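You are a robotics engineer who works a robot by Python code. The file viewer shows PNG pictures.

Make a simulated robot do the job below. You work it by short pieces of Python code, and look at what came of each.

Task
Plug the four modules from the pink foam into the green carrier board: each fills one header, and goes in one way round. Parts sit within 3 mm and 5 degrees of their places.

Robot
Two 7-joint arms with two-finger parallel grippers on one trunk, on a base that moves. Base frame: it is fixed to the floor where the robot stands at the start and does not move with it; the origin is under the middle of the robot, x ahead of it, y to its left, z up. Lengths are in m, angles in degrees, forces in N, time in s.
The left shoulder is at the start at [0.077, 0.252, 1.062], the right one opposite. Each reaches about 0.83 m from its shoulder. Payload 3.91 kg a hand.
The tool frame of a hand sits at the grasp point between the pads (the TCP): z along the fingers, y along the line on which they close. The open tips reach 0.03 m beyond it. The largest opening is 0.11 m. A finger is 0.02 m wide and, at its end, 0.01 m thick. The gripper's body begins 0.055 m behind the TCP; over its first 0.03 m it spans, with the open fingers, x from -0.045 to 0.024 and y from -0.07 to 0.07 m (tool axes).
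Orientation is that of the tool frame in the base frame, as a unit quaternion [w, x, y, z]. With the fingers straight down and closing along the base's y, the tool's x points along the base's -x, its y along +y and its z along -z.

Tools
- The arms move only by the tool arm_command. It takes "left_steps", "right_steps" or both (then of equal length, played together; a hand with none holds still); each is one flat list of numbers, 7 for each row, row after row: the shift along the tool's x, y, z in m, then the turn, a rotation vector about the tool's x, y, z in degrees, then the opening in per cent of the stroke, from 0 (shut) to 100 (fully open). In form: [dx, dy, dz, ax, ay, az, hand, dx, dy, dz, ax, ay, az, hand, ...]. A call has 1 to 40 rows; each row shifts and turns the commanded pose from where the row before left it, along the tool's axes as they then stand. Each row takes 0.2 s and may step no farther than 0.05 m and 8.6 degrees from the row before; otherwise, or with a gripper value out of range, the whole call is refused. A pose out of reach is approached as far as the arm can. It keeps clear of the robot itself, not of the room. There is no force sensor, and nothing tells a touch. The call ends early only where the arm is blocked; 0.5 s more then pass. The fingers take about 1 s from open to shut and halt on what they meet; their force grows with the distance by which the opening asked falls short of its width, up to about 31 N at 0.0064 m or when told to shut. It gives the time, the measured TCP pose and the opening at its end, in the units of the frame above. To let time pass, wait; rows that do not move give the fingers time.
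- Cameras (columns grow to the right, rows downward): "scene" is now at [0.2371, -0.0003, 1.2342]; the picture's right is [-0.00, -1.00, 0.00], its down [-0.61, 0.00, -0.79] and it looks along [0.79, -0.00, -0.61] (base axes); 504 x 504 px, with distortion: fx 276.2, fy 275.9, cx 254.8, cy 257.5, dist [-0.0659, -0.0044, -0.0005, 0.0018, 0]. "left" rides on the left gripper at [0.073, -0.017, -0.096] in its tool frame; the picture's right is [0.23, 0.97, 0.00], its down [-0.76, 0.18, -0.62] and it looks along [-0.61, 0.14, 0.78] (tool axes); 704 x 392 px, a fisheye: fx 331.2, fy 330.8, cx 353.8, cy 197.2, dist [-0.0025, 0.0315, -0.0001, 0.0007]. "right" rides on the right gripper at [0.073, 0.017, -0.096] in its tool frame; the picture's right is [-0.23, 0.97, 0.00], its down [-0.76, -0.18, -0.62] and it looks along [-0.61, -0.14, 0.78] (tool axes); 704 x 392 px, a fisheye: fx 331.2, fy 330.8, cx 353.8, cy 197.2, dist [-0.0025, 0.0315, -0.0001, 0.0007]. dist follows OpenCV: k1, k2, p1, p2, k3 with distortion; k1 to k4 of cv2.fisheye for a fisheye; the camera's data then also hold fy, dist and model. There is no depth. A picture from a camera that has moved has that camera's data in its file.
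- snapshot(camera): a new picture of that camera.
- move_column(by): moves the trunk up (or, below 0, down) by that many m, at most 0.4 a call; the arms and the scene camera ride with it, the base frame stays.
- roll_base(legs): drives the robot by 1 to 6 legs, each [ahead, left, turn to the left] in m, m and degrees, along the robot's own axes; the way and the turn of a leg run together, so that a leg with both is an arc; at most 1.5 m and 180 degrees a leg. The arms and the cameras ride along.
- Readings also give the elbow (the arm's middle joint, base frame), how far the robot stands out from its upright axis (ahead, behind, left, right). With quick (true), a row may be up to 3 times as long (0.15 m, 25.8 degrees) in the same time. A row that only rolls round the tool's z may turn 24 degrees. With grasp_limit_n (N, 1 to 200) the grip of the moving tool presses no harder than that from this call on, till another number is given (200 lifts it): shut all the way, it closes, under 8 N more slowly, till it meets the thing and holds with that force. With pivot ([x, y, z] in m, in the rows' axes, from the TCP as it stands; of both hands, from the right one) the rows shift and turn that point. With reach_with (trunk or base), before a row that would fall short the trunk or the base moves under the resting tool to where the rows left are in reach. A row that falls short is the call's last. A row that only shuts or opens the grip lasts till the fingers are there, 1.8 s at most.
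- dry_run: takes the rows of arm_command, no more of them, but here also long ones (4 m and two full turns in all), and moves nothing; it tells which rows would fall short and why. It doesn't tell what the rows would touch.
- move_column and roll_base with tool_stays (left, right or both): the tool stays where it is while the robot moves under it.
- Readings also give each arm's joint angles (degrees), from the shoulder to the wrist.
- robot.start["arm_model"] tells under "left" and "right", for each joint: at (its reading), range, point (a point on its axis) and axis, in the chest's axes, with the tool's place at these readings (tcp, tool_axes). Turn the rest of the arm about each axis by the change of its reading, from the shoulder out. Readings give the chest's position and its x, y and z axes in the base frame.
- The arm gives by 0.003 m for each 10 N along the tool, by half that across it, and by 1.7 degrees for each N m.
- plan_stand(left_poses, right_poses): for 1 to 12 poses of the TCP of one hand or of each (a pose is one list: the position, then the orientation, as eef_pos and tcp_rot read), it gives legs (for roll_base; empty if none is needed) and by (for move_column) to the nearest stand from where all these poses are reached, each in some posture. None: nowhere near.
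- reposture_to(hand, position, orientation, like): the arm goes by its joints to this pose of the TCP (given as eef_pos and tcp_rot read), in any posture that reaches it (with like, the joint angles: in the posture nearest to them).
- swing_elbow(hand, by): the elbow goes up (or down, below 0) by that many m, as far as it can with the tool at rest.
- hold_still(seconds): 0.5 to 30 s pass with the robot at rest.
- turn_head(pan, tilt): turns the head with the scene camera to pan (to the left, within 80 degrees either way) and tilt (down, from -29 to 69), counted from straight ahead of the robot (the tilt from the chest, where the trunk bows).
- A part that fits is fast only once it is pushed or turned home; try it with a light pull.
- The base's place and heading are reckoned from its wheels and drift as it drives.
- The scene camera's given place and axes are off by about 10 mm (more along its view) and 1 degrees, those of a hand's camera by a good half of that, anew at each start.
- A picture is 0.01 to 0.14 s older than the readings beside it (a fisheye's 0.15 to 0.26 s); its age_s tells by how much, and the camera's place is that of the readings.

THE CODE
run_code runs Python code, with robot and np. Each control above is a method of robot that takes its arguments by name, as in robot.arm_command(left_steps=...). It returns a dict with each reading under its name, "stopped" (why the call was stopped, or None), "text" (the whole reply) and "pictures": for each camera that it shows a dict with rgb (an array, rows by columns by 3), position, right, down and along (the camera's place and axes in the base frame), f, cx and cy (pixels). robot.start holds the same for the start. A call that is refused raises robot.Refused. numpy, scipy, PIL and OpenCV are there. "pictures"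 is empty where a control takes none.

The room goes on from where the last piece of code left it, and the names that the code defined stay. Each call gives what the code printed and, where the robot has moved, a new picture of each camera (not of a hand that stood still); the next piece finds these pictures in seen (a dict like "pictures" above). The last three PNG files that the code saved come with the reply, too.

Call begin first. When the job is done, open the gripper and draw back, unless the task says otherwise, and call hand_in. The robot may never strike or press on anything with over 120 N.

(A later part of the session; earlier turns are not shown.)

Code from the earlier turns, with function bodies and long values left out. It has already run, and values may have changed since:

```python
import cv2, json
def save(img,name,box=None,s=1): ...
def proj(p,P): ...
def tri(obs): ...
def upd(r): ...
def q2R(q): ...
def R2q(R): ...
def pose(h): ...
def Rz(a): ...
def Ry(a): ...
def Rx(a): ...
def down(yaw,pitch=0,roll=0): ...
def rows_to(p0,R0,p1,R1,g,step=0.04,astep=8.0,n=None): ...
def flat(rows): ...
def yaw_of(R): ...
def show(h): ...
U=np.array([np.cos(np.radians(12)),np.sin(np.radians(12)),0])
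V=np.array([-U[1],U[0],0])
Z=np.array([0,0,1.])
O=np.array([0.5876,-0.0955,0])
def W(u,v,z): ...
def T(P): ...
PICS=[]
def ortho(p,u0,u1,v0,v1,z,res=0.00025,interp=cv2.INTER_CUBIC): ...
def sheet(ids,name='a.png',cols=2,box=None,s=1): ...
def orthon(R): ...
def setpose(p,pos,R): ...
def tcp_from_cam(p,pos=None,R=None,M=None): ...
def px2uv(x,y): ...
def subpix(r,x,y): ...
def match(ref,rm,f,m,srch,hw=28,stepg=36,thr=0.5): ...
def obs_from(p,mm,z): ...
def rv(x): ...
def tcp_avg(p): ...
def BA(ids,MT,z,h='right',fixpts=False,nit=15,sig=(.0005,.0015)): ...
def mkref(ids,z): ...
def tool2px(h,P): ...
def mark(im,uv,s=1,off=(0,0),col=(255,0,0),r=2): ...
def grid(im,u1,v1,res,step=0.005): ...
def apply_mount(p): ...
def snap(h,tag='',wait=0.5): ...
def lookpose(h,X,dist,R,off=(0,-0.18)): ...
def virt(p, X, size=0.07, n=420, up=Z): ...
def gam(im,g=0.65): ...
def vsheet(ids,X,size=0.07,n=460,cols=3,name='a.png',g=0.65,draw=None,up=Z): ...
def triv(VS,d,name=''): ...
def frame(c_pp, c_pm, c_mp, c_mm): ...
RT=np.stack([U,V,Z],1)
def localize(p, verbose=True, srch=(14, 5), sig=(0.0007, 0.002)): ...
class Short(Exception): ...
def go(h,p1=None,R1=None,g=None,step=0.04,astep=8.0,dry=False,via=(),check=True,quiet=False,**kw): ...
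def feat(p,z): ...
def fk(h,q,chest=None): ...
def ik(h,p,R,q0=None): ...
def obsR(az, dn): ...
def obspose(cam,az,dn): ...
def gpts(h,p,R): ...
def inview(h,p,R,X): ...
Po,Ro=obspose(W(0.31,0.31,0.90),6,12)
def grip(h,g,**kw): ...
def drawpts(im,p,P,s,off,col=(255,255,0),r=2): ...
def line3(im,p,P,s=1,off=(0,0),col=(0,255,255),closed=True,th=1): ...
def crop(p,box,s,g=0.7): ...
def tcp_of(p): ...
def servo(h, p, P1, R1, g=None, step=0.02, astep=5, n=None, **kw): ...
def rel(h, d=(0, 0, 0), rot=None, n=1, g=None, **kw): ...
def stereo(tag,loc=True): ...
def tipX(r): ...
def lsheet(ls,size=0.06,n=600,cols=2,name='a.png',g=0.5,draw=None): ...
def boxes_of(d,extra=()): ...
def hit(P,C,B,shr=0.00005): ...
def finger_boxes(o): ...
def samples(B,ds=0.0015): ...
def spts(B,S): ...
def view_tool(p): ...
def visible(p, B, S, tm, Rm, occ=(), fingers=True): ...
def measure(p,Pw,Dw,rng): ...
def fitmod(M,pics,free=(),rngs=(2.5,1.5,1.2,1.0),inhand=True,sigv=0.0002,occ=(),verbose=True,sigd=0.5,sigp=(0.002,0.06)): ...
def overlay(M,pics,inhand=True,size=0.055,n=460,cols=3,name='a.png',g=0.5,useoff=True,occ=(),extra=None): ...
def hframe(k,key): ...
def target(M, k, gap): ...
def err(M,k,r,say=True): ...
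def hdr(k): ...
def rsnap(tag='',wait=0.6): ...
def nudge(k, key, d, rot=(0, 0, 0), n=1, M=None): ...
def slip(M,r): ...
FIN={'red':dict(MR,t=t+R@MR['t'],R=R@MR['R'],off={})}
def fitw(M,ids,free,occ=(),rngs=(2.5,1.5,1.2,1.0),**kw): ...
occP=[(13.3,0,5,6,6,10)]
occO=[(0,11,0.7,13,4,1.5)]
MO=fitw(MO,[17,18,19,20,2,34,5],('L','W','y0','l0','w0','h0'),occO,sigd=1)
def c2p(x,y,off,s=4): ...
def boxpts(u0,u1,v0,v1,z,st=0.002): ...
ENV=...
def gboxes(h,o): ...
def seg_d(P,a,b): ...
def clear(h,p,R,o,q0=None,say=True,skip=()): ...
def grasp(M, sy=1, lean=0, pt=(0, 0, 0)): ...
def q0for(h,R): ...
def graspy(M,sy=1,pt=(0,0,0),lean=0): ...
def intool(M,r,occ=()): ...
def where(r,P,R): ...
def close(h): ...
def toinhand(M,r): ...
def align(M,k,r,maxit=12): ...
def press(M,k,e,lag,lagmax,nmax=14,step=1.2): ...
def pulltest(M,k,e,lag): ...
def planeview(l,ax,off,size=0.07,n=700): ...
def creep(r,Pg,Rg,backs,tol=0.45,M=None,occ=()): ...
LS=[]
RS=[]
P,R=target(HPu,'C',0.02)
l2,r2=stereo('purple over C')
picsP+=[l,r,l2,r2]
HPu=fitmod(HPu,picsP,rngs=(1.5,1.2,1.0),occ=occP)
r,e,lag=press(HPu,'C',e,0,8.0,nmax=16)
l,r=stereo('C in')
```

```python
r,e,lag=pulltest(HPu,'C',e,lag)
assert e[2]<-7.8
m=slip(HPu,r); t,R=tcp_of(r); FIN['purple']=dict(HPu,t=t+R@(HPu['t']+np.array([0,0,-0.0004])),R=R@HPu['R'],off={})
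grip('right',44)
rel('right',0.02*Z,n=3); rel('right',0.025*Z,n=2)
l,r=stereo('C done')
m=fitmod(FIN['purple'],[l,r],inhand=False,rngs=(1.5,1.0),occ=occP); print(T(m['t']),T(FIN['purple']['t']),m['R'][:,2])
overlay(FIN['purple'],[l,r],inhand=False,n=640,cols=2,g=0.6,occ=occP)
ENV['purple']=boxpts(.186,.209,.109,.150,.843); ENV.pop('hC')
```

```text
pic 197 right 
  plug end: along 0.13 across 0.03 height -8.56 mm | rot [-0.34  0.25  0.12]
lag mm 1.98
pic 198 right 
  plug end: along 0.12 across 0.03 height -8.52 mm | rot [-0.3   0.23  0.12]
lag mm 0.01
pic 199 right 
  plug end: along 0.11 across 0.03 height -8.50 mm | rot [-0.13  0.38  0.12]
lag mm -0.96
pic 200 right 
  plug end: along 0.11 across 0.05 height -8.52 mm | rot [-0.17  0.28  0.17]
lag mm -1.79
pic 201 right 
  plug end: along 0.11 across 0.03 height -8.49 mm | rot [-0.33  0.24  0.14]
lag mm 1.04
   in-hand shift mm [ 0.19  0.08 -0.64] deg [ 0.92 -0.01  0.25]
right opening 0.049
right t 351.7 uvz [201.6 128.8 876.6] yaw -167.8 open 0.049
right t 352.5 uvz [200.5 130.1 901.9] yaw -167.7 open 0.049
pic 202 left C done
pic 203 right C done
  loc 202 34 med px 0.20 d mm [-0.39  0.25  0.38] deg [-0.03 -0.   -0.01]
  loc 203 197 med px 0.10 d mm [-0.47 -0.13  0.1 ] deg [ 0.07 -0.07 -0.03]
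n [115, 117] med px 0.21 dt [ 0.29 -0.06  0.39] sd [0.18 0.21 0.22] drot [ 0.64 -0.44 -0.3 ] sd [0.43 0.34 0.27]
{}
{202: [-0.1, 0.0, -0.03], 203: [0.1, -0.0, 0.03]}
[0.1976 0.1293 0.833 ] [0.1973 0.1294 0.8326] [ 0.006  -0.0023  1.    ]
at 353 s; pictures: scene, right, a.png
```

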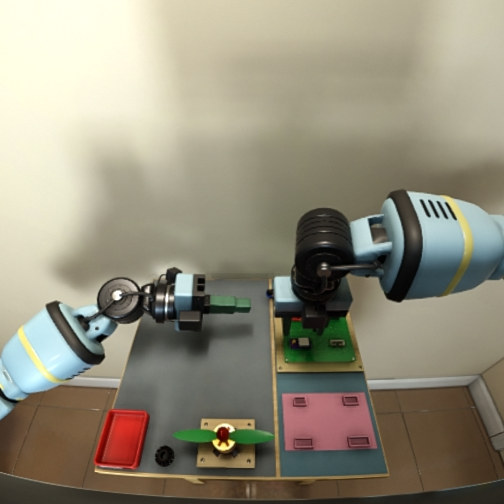

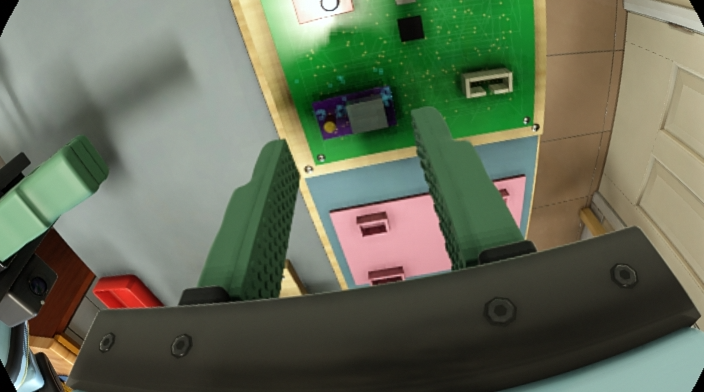

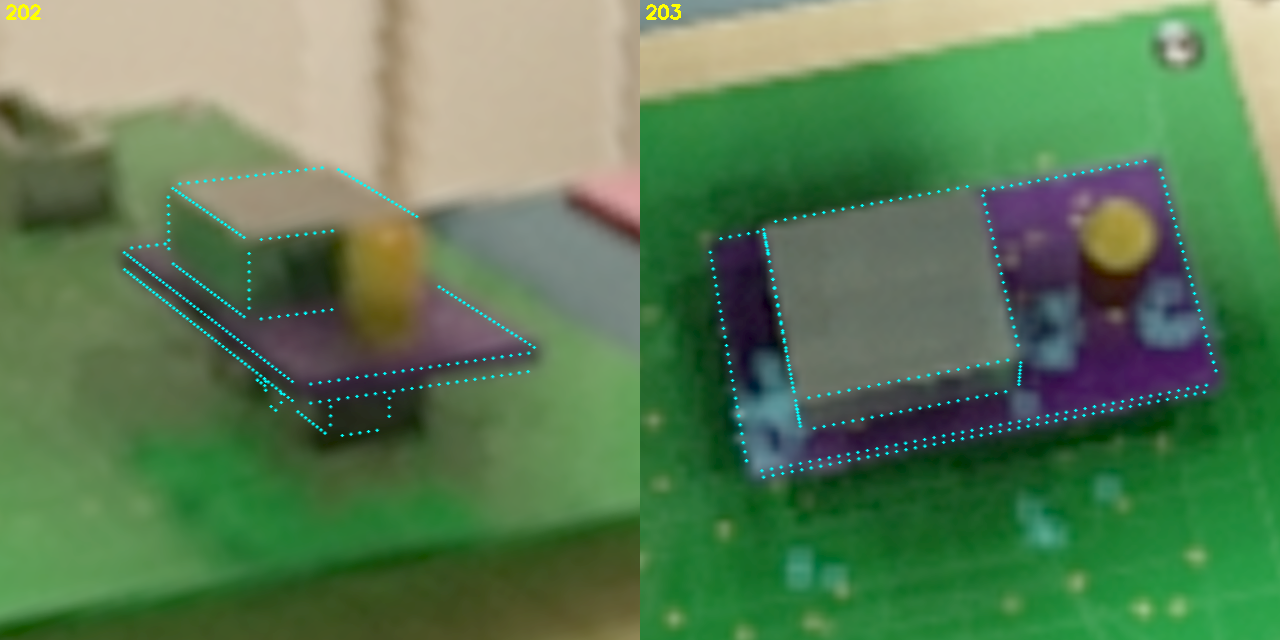

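```python
def vplane(p,v,u0,u1,z0,z1,res,st):
    us=np.arange(u0,u1,res); zs=np.arange(z1,z0,-res); uu,zz=np.meshgrid(us,zs)
    P=O+uu[...,None]*U+v*V+zz[...,None]*Z
    uv=proj(p,P.reshape(-1,3)).reshape(uu.shape+(2,)).astype(np.float32); im=gam(cv2.remap(p['rgb'],uv[...,0],uv[...,1],cv2.INTER_CUBIC),0.8).copy()
    for u in np.arange(np.ceil(u0/st)*st,u1,st):
        x=int((u-u0)/res); cv2.line(im,(x,0),(x,25),(255,0,0),1); cv2.line(im,(x,im.shape[0]-25),(x,im.shape[0]),(255,0,0),1); cv2.putText(im,'%d'%round(u*1e3),(x-12,38),0,0.4,(255,0,0),1)
    return im
save(np.hstack([vplane(PICS[i],-0.895,0.25,0.55,0,0.6,0.001,0.05) for i in(54,171,0,6)]),'a.png')
save(np.hstack([vplane(PICS[174],0.13,0.1,0.35,0.82,1.17,0.0005,0.02),vplane(PICS[202],0.13,0.1,0.35,0.82,1.17,0.0005,0.02)]),'b.png')
```

```text
at 353 s; pictures: a.png, b.png
```

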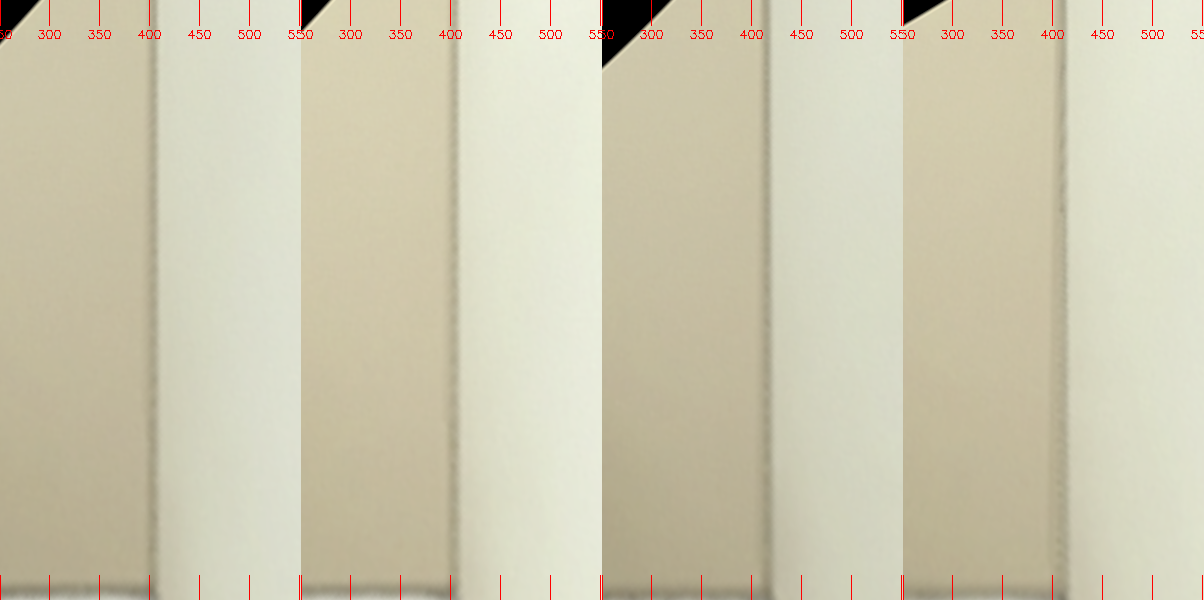

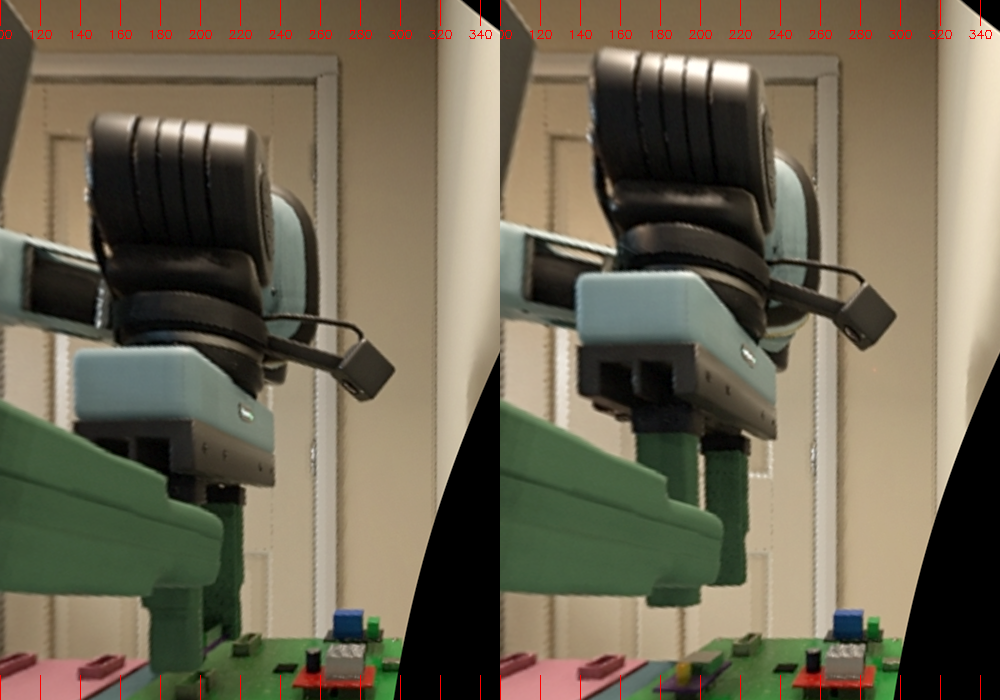

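```python
go('right',W(0.20,0.09,0.94),down(-120))
go('left',W(0.26,0.48,1.02),obsR(6,35),via=[(pose('left')[0]+0.06*Z+0.06*V,Ro)])
MO['d'].update(pl=20.8); MO['occ']=occO
Pg,Rg=grasp(MO,1,44,(0,-2.5,-3.5)); print(T(Pg),Rg[:,2],yaw_of(Rg))
q,_=clear('right',Pg,Rg,0.042,np.array([115,10,-95,80,-90,85,-115])); print(T(fk('right',q)[2]))
go('right',Pg,Rg,via=[(W(0.25,0.13,0.93),down(-30)),(W(0.28,0.16,0.91),Rg),(Pg-0.04*Rg[:,2],Rg)],dry=True)
```

```text
right t 354.8 uvz [200.4  88.4 940.3] yaw -120.2 err [ 0.4 -1.6  0.3] 0.36 open 0.049 q [115.3, 34.6, -94.4, 112.5, -91.3, 85.9, 29.7]
left t 357.0 uvz [ 260.3  481.3 1021.9] yaw -162.2 err [0.3 1.3 1.9] 0.20 open 0.0003 q [76.4, 63.0, -42.9, 99.3, -59.0, 72.1, 31.7]
[0.3279 0.1735 0.8338] [ 0.2108  0.0714 -0.9749] 18.18059774132248
right ik 0.0 [ 107.   14. -102.   79. -107.   69. -116.] table 3.1 umax 0.367 {'wood': (11.8, 0), 'board': (20.5, 2), 'red': (28.0, 2)}
[[-0.1836  0.0307  1.153 ]
 [-0.1839 -0.0393  1.153 ]
 [-0.0879 -0.0636  1.1397]
 [ 0.1421 -0.0918  1.1016]
 [ 0.2066 -0.0169  1.0734]
 [ 0.2859  0.1686  1.019 ]
 [ 0.2981  0.17    0.9654]]
every row is in reach
at 357 s; pictures: scene, right, left
```

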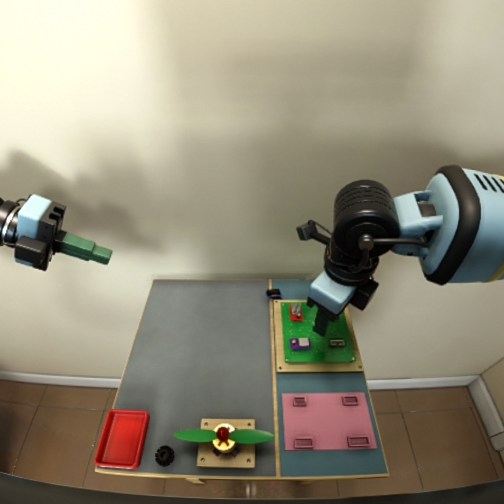

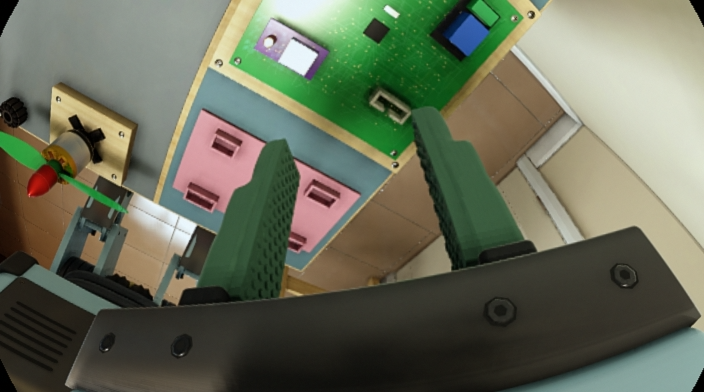

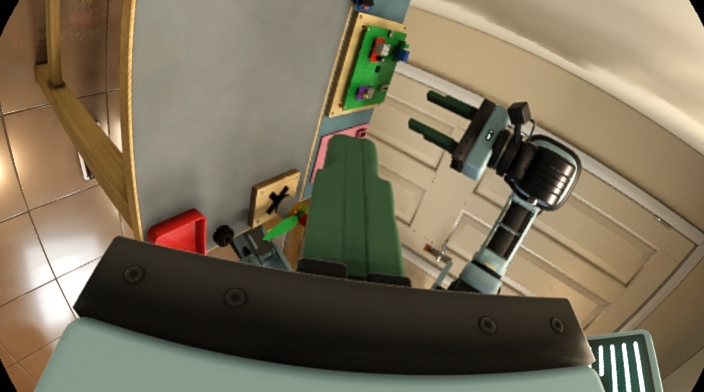

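```python
go('right',Pg-0.025*Rg[:,2],Rg,via=[(W(0.25,0.13,0.93),down(-30)),(W(0.28,0.16,0.91),Rg),(Pg-0.05*Rg[:,2],Rg)],g=39)
clear('right',*pose('right'),0.043)
r=rsnap('oled pre'); where(r,Pg,Rg); intool(MO,r,occO)
overlay(MO,[r],inhand=False,n=700,cols=1,g=0.5,useoff=False,size=0.07,occ=occO)
```

```text
right t 361.9 uvz [323.1 172.7 857.6] yaw 18.1 err [ 0.7 -0.1 -0.6] 0.44 open 0.043 q [110.3, 15.2, -101.4, 83.4, -106.0, 71.2, -113.9]
right ik 0.0 [ 110.   15. -101.   83. -106.   71. -114.] table 26.9 umax 0.361 {'wood': (18.8, 0), 'board': (22.3, 0), 'red': (28.6, 2)}
pic 204 right oled pre
  off target in tool axes [ -1.04  -0.1  -24.74] [ 0.13 -0.31  0.08]
  fit shift [-0.32 -0.05  0.42] module in tool [ 0.89  0.2  48.  ] axis z [-0.701 -0.    -0.713] axis x [ 0.003  1.    -0.003]
at 362 s; pictures: scene, right, a.png
```

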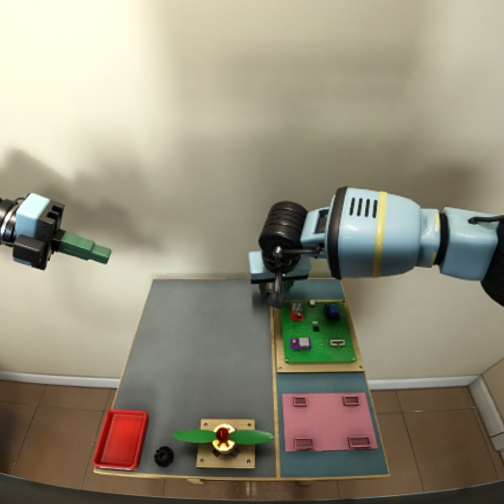

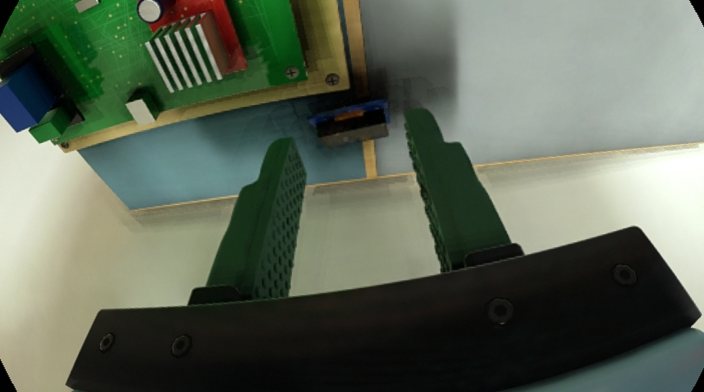

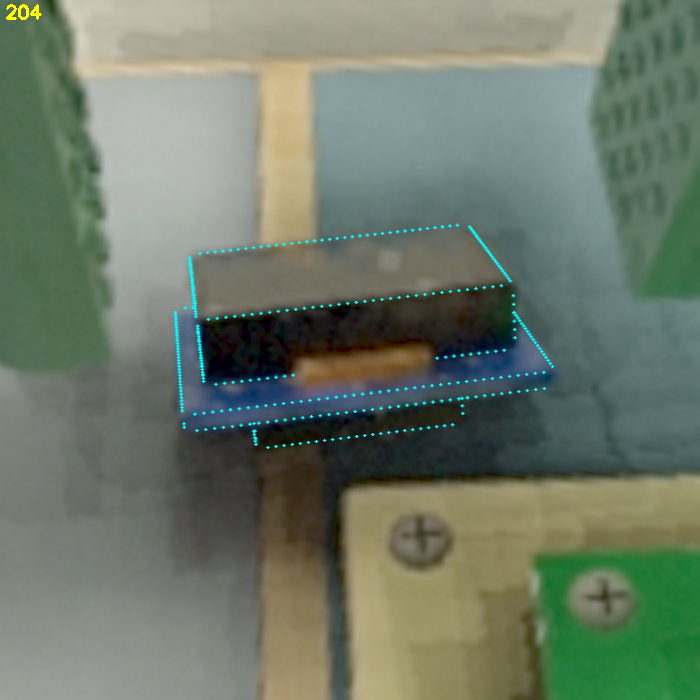

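```python
r=creep(r,Pg,Rg,(0.012,0.004,0.0),tol=0.9); intool(MO,r,occO); r0=r
d=where(r,Pg,Rg); assert abs(d).max()<1.6
close('right'); r=rsnap('oled gripped')
HO=toinhand(MO,r0); HO['t'][1]=0; slip(HO,r)
rel('right',0.012*Z-0.004*Rg[:,2],n=4); r2=rsnap('oled lifted'); slip(HO,r2)
overlay(HO,[r,r2],n=640,cols=2,g=0.5,size=0.07,occ=occO)
```

```text
right t 363.7 uvz [324.  175.7 845.2] yaw 18.1 open 0.043
pic 205 right creep
  off target in tool axes [ -0.18   1.42 -12.53] [ 0.13 -0.36 -0.  ]
right t 364.9 uvz [323.8 173.4 845.3] yaw 18.1 open 0.043
pic 206 right creep
  off target in tool axes [  0.08   0.23 -11.51] [ 0.17 -0.34  0.02]
right t 366.2 uvz [327.2 172.8 838.9] yaw 18.1 open 0.043
pic 207 right creep
  off target in tool axes [-0.16 -0.33 -3.88] [ 0.13 -0.33  0.12]
right t 367.7 uvz [326.3 173.1 832. ] yaw 18.1 open 0.043
pic 208 right creep
  off target in tool axes [0.95 0.19 1.13] [ 0.15 -0.37  0.08]
  fit shift [-0.16 -0.11  0.27] module in tool [-1.33 -0.22 22.33] axis z [-0.697 -0.002 -0.717] axis x [ 0.003  1.    -0.006]
  off target in tool axes [0.95 0.19 1.13] [ 0.15 -0.37  0.08]
right opening 0.0334
right opening 0.0329
pic 209 right oled gripped
   in-hand shift mm [ 0.29 -0.01 -0.41] deg [-0.15  0.21  0.01]
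right t 372.2 uvz [326.4 173.4 851.2] yaw 18.1 open 0.0329
pic 210 right oled lifted
   in-hand shift mm [ 0.23 -0.07 -0.24] deg [ 0.22 -0.05  0.12]
at 373 s; pictures: scene, right, a.png
```

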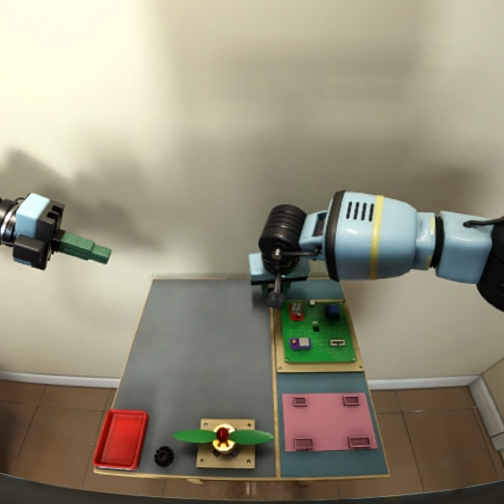

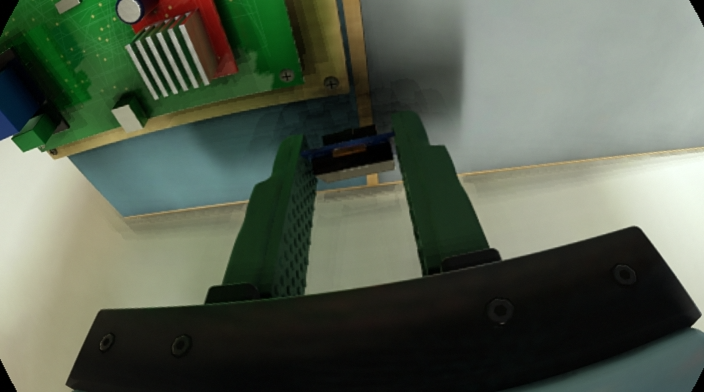

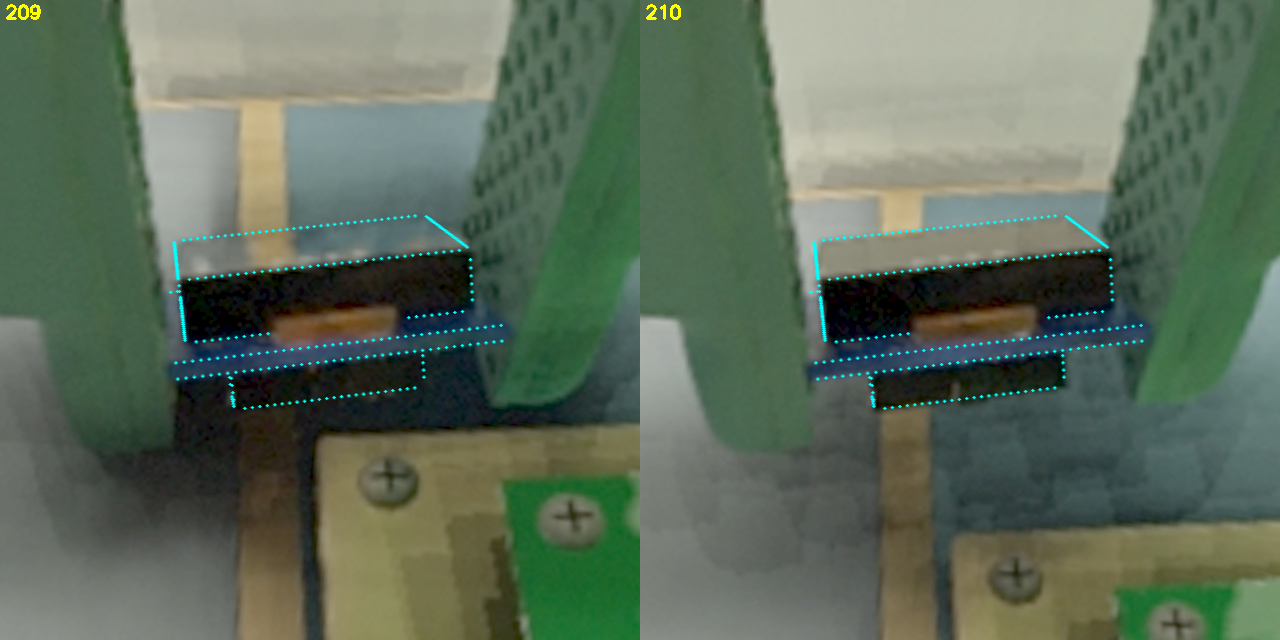

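```python
Rn=Rz(-96)@MO['R']; tn=W(0.22,0.245,MO['t'][2]-0.0003)
Rp=Rn@HO['R'].T; Pp=tn-Rp@HO['t']
MO2=dict(MO,t=tn,R=Rn,off={}); Pg2,Rg2=grasp(MO2,1,0,(0,2.3,-4.0))
clear('right',Pp,Rp,0.04); clear('right',Pg2,Rg2,0.042)
p0,R0=pose('right')
go('right',Pp+0.02*Z,Rp,via=[(p0+0.05*Z-0.03*U,R0),(W(0.23,0.21,0.91),R0),(Pp+0.07*Z,Rp)])
r=rsnap('oled over mat'); slip(HO,r)
r=creep(r,Pp+0.005*Z,Rp,(0.0,),tol=1.5)
for k in range(5):
    t,R=tcp_of(r); h=(t+R@HO['t']-tn)[2]; print('height',h*1e3)
    if h<0.0003: break
    rel('right',-min(h,0.003)*Z,n=2); r=rsnap('oled down')
slip(HO,r)
overlay(HO,[r],n=640,cols=1,g=0.5,size=0.07,occ=occO)
```

```text
right ik 0.0 [ 104.   -3.  -99.   76. -102.   92.  -10.] table 1.5 umax 0.290 {}
right ik 0.0 [  91.   24.  -85.   98. -103.   58.  -20.] table 1.8 umax 0.290 {'red': (25.5, 4), 'purple': (21.7, 4)}
right t 376.9 uvz [219.4 251.  850.7] yaw -77.5 err [-0.6 -0.6 -1.5] 0.45 open 0.0329 q [105.0, -1.9, -97.5, 77.7, -100.6, 94.0, -9.5]
pic 211 right oled over mat
   in-hand shift mm [ 0.41 -0.04 -0.54] deg [ 0.05  0.12 -0.02]
right t 378.6 uvz [219.9 250.6 838.1] yaw -77.5 open 0.0329
pic 212 right creep
  off target in tool axes [-0.93 -0.27  0.88] [ 0.22  0.08 -0.29]
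height 4.344161637468313
right t 379.9 uvz [218.8 250.8 834.4] yaw -77.5 open 0.0329
pic 213 right oled down
NOT LOCALIZED
height 1.9291891445348819
right t 381.2 uvz [219.5 251.1 833.3] yaw -77.5 open 0.0329
pic 214 right oled down
NOT LOCALIZED
height 0.7093428124236301
right t 382.4 uvz [219.6 251.4 833.3] yaw -77.6 open 0.0329
pic 215 right oled down
NOT LOCALIZED
height -0.111665764219393
   in-hand shift mm [ 0.43 -0.08 -0.42] deg [ 0.3  -0.03 -0.01]
at 383 s; pictures: scene, right, a.png
```

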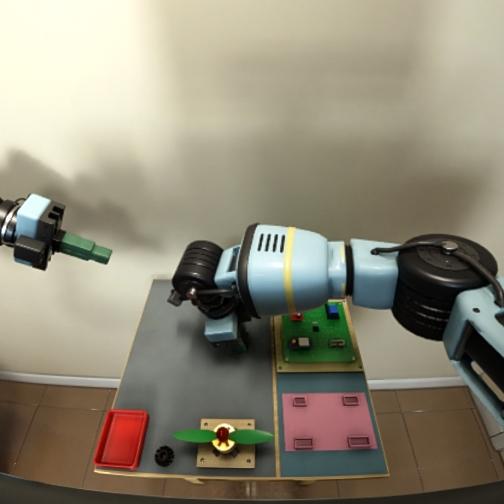

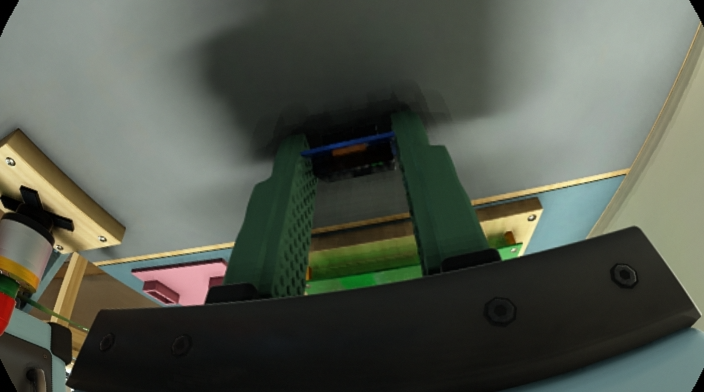

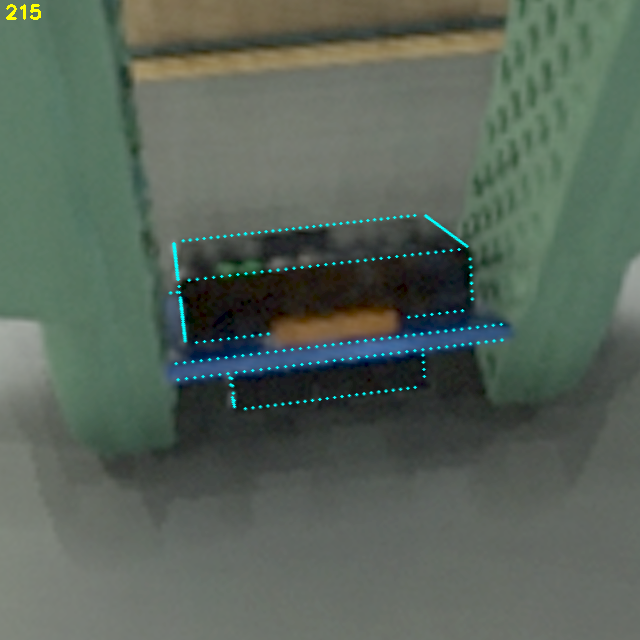

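```python
rel('right',-0.0007*Z); r=rsnap('oled down'); t,R=tcp_of(r)
MO2=dict(MO,t=t+R@HO['t'],R=R@HO['R'],off={}); print(T(MO2['t']))
grip('right',39); ra=rsnap('oled free')
rel('right',0.025*Z,n=4); rb=rsnap('oled free')
Pg2,Rg2=grasp(MO2,1,0,(0,2.3,-4.0))
Pm,Rm_=grasp(MO2,1,22,(0,0,0))
go('right',Pm-0.03*Rm_[:,2],Rm_); rc=rsnap('oled free')
go('right',Pg2-0.025*Rg2[:,2],Rg2); rd_=rsnap('oled free'); clear('right',*pose('right'),0.043)
MO2=fitw(MO2,[ra['id'],rb['id'],rc['id'],rd_['id']],(),occO,rngs=(3,2,1.5,1.0))
overlay(MO2,[ra,rb,rc,rd_],inhand=False,n=600,cols=2,g=0.5,size=0.07,occ=occO)
```

```text
right t 383.3 uvz [219.9 251.1 831.9] yaw -77.6 open 0.0329
pic 216 right oled down
NOT LOCALIZED
[0.2203 0.2446 0.8103]
right opening 0.0428
pic 217 right oled free
NOT LOCALIZED
right t 386.2 uvz [219.7 250.9 857.2] yaw -77.7 open 0.043
pic 218 right oled free
right t 387.9 uvz [220.3 235.8 868.4] yaw -77.5 err [-0.1  0.4  0.8] 0.22 open 0.043 q [101.5, 13.8, -89.7, 93.6, -101.9, 78.8, -10.9]
pic 219 right oled free
NOT LOCALIZED
right t 389.5 uvz [220.5 221.9 852.1] yaw -77.7 err [-0.1  0.6 -1.4] 0.27 open 0.043 q [92.4, 26.6, -84.5, 100.5, -100.5, 59.2, -20.6]
pic 220 right oled free
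NOT LOCALIZED
right ik 0.0 [  92.   27.  -85.  100. -100.   59.  -21.] table 21.7 umax 0.291 {}
n [106, 143, 161, 171] med px 0.30 dt [-0.55  0.39  0.46] sd [0.18 0.24 0.27] drot [ 0.55 -0.21 -0.39] sd [0.14 0.15 0.17]
{}
{217: [0.34, 0.43, -0.1], 218: [-0.02, 0.12, 0.06], 219: [-0.15, -0.64, 0.68], 220: [-0.1, -0.87, -1.1]}
uvz [219.9 245.1 810.8] tilt 31.6
[[ 1.      0.0001  0.0021]
 [ 0.001   0.8513 -0.5247]
 [-0.0019  0.5247  0.8513]]
at 390 s; pictures: scene, right, a.png
```

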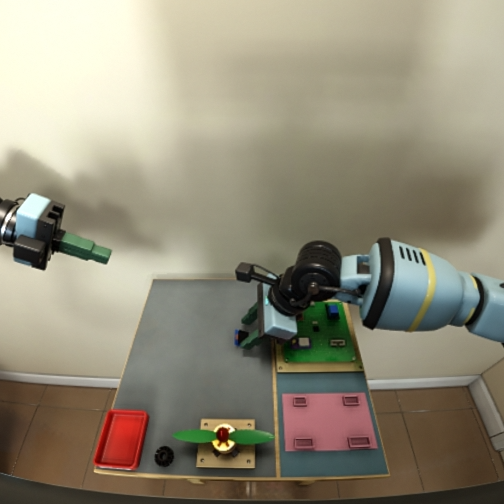

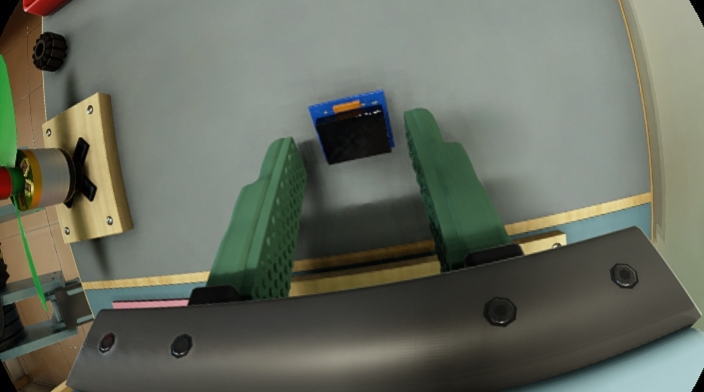

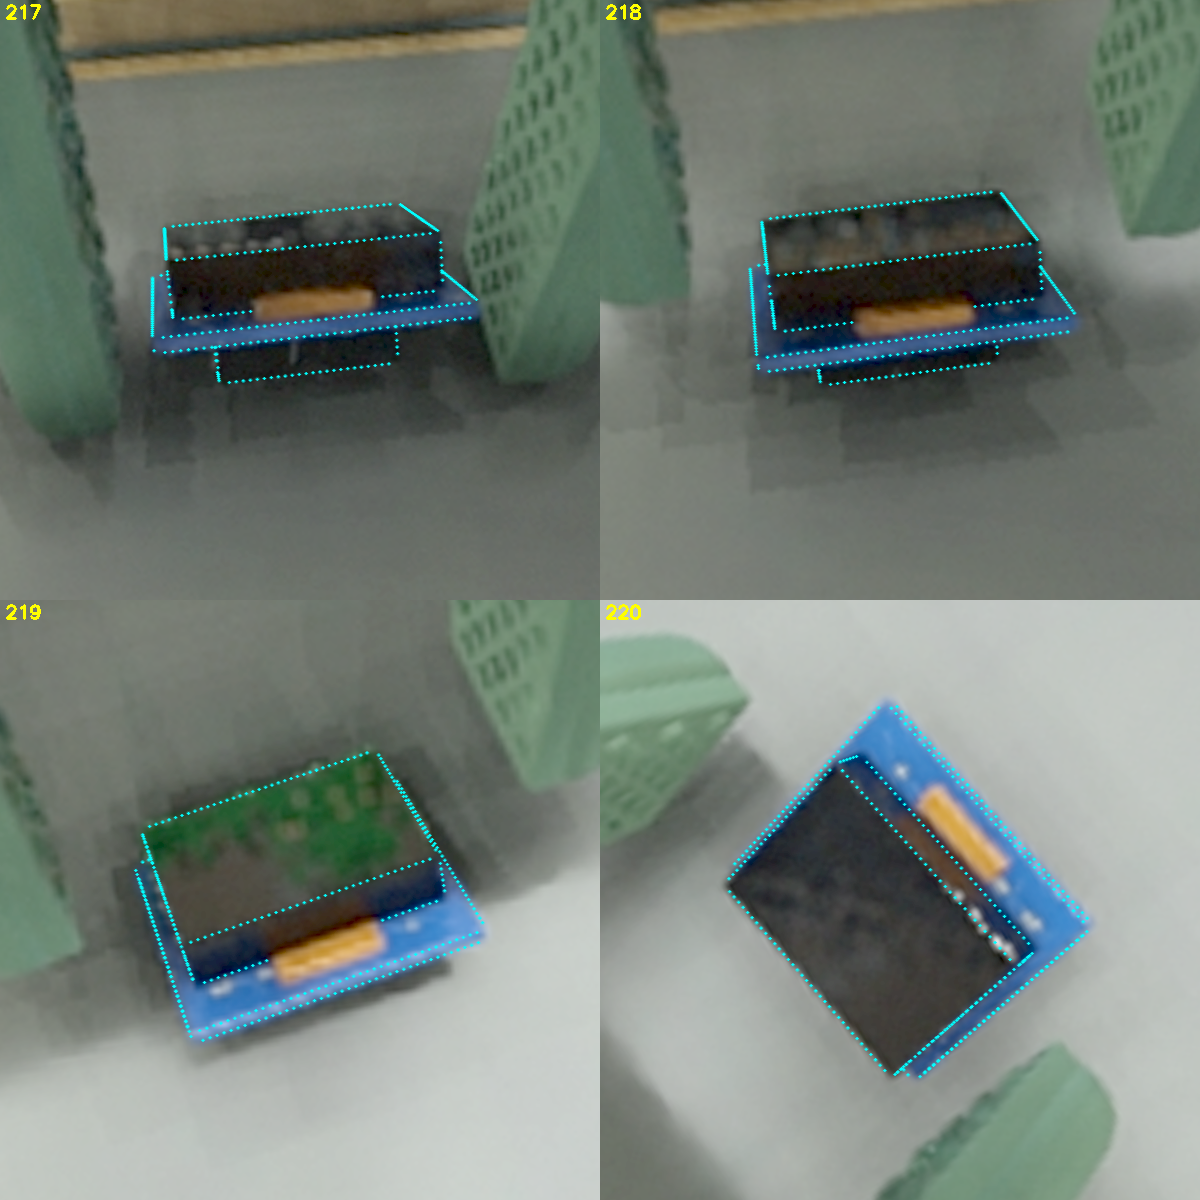

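```python
def modin(M,r,sh=np.zeros(3)):
    m=fitmod(dict(M,t=M['t']+sh),[r],inhand=False,occ=M.get('occ',()),rngs=(4.0,2.5,1.5,1.0),verbose=False,sigv=1e-6,sigp=(0.0008,0.01))
    t,R=tcp_of(r); x=(m['t']-t)@R*1e3; print('  shift',((m['t']-M['t'])@RT*1e3).round(2),'module in tool',x.round(2),'z',(R.T@m['R'])[:,2].round(3),'x',(R.T@m['R'])[:,0].round(3)); return x,m
want=np.array([-1.5,0,24.2]); sh=np.array([-0.1,-0.6,-0.6])/1e3
x,m=modin(MO2,rd_,sh)
for back in (12,5,1.5,0):
    _,R=pose('right'); d=(x-want-np.array([0,0,back]))/1e3
    rel('right',R@d,n=max(2,int(np.linalg.norm(d)/0.003))); r=snap('right','oled creep'); x,m=modin(MO2,r,sh)
overlay(m,[r],inhand=False,n=700,cols=1,g=0.5,size=0.07,occ=occO)
```

```text
shift [-0.27 -0.72 -1.24] module in tool [-2.59 -0.23 48.69] z [-0.012 -0.004 -1.   ] x [-0.007  1.    -0.004]
right t 391.1 uvz [219.7 226.8 841.5] yaw -77.7 open 0.043
pic 221 right oled creep
  shift [-0.2  -1.57 -0.7 ] module in tool [-1.16 -0.13 35.47] z [-0.015 -0.006 -1.   ] x [-0.003  1.    -0.006]
right t 392.5 uvz [219.3 229.9 836.5] yaw -77.6 open 0.043
pic 222 right oled creep
  shift [-0.26 -1.53 -0.84] module in tool [-1.24  0.59 29.53] z [-0.014 -0.009 -1.   ] x [-0.004  1.    -0.009]
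right t 393.7 uvz [220.6 232.4 833.3] yaw -77.6 open 0.043
pic 223 right oled creep
  shift [-0.62 -1.14 -0.57] module in tool [-1.53 -0.62 25.15] z [-0.018 -0.006 -1.   ] x [-0.     1.    -0.006]
right t 395.1 uvz [221.  233.5 831.6] yaw -77.6 open 0.043
pic 224 right oled creep
  shift [ 0.14 -0.91 -0.92] module in tool [-1.84 -0.03 23.51] z [-0.019 -0.004 -1.   ] x [ 0.     1.    -0.004]
at 396 s; pictures: scene, right, a.png
```

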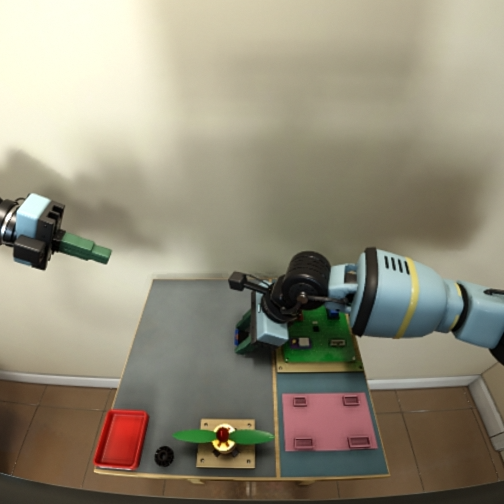

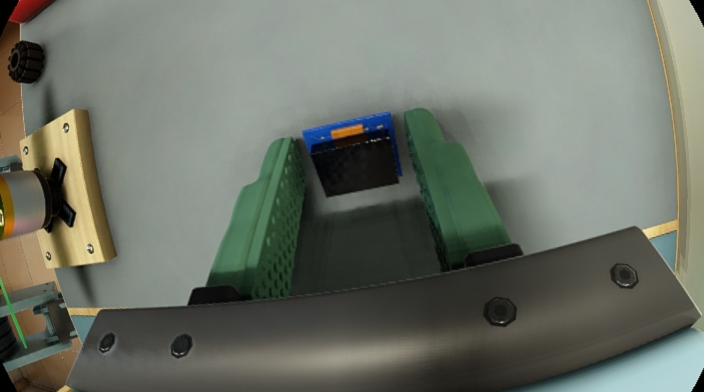

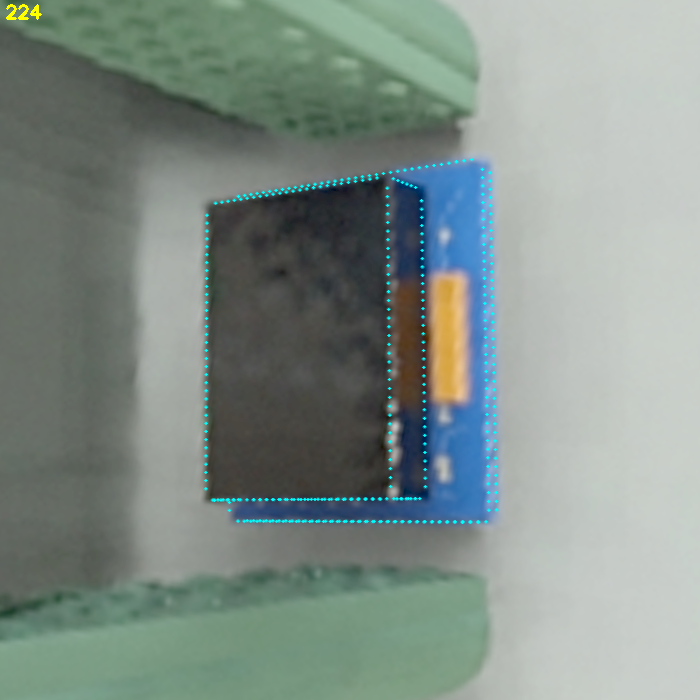

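```python
HO=toinhand(m,r); HO['t'][1]=0
close('right'); r=snap('right','oled gripped'); slip(HO,r)
rel('right',0.02*Z,n=4); r=snap('right','oled lifted'); slip(HO,r)
p0,R0=pose('right')
go('right',W(0.24,0.09,0.97),down(-80),via=[(p0+0.06*Z,R0)])
go('left',Po+0.012*Z,Ro,via=[(Po+0.07*Z+0.08*V,Ro)])
LS=[];RS=[]
for yaw,z in [(-85,0.985),(-40,0.985),(5,0.985),(5,0.955)]:
    go('right',W(0.29,0.16,z),down(yaw),via=[(W(0.28,0.12,0.985),down(-85))] if not LS else ()); l,r=stereo('oled'); LS.append(l); RS.append(r)
VS=lsheet(LS)
overlay(HO,LS+RS[-2:],name='b.png',occ=occO)
```

```text
right opening 0.0335
right opening 0.0328
pic 225 right oled gripped
   in-hand shift mm [ 0.08 -0.11 -0.51] deg [ 0.65  0.36 -0.13]
right t 399.6 uvz [220.1 231.4 851.3] yaw -77.6 open 0.0328
pic 226 right oled lifted
   in-hand shift mm [ 0.03 -0.1  -0.39] deg [ 0.77 -0.04  0.07]
right t 401.8 uvz [240.9  93.5 970.1] yaw -80.2 err [0.9 3.5 0.1] 0.32 open 0.0328 q [113.7, 31.5, -86.1, 103.4, -90.7, 93.5, -16.3]
left t 404.1 uvz [244.8 204.3 903.9] yaw -162.1 err [ 0.2 -0.2 -3. ] 0.18 open 0.0003 q [63.8, 31.5, -55.8, 99.1, -71.7, 36.9, 28.8]
right t 405.3 uvz [289.5 160.  986.6] yaw -85.1 err [-0.5  0.   1.6] 0.13 open 0.0328 q [115.4, 17.4, -85.4, 85.0, -90.6, 94.5, -15.6]
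pic 227 left oled
pic 228 right oled
  loc 227 114 med px 0.26 d mm [-0.79 -0.23  0.5 ] deg [ 0.04  0.04 -0.03]
  loc 228 66 med px 0.17 d mm [ 0.06 -0.   -0.04] deg [0.02 0.01 0.03]
right t 407.3 uvz [290.1 159.6 984.3] yaw -40.0 err [ 0.1 -0.4 -0.7] 0.16 open 0.0328 q [115.9, 17.3, -86.4, 84.8, -90.1, 93.5, -60.8]
pic 229 left oled
pic 230 right oled
  loc 229 114 med px 0.26 d mm [-0.2  -0.01  0.22] deg [-0.01  0.06  0.02]
  loc 230 315 med px 0.13 d mm [-0.26  0.46  0.62] deg [0.03 0.   0.08]
right t 409.3 uvz [289.9 160.1 983.8] yaw 5.5 err [-0.1  0.1 -1.2] 0.53 open 0.0328 q [115.6, 17.1, -86.2, 84.6, -90.3, 94.0, -106.3]
pic 231 left oled
pic 232 right oled
  loc 231 105 med px 0.24 d mm [-0.23  0.    0.64] deg [ 0.07 -0.01  0.  ]
  loc 232 221 med px 0.10 d mm [-0.21  0.72  0.86] deg [0.04 0.01 0.05]
right t 410.4 uvz [289.8 159.7 956.5] yaw 4.8 err [-0.2 -0.3  1.5] 0.25 open 0.0328 q [113.2, 17.3, -87.5, 84.7, -92.4, 91.7, -105.7]
pic 233 left oled
pic 234 right oled
  loc 233 110 med px 0.22 d mm [-0.4  -0.2   0.05] deg [-0.04  0.02  0.05]
  loc 234 232 med px 0.08 d mm [0.97 0.24 0.38] deg [ 0.08 -0.02  0.  ]
at 411 s; pictures: scene, right, left, a.png, b.png
```

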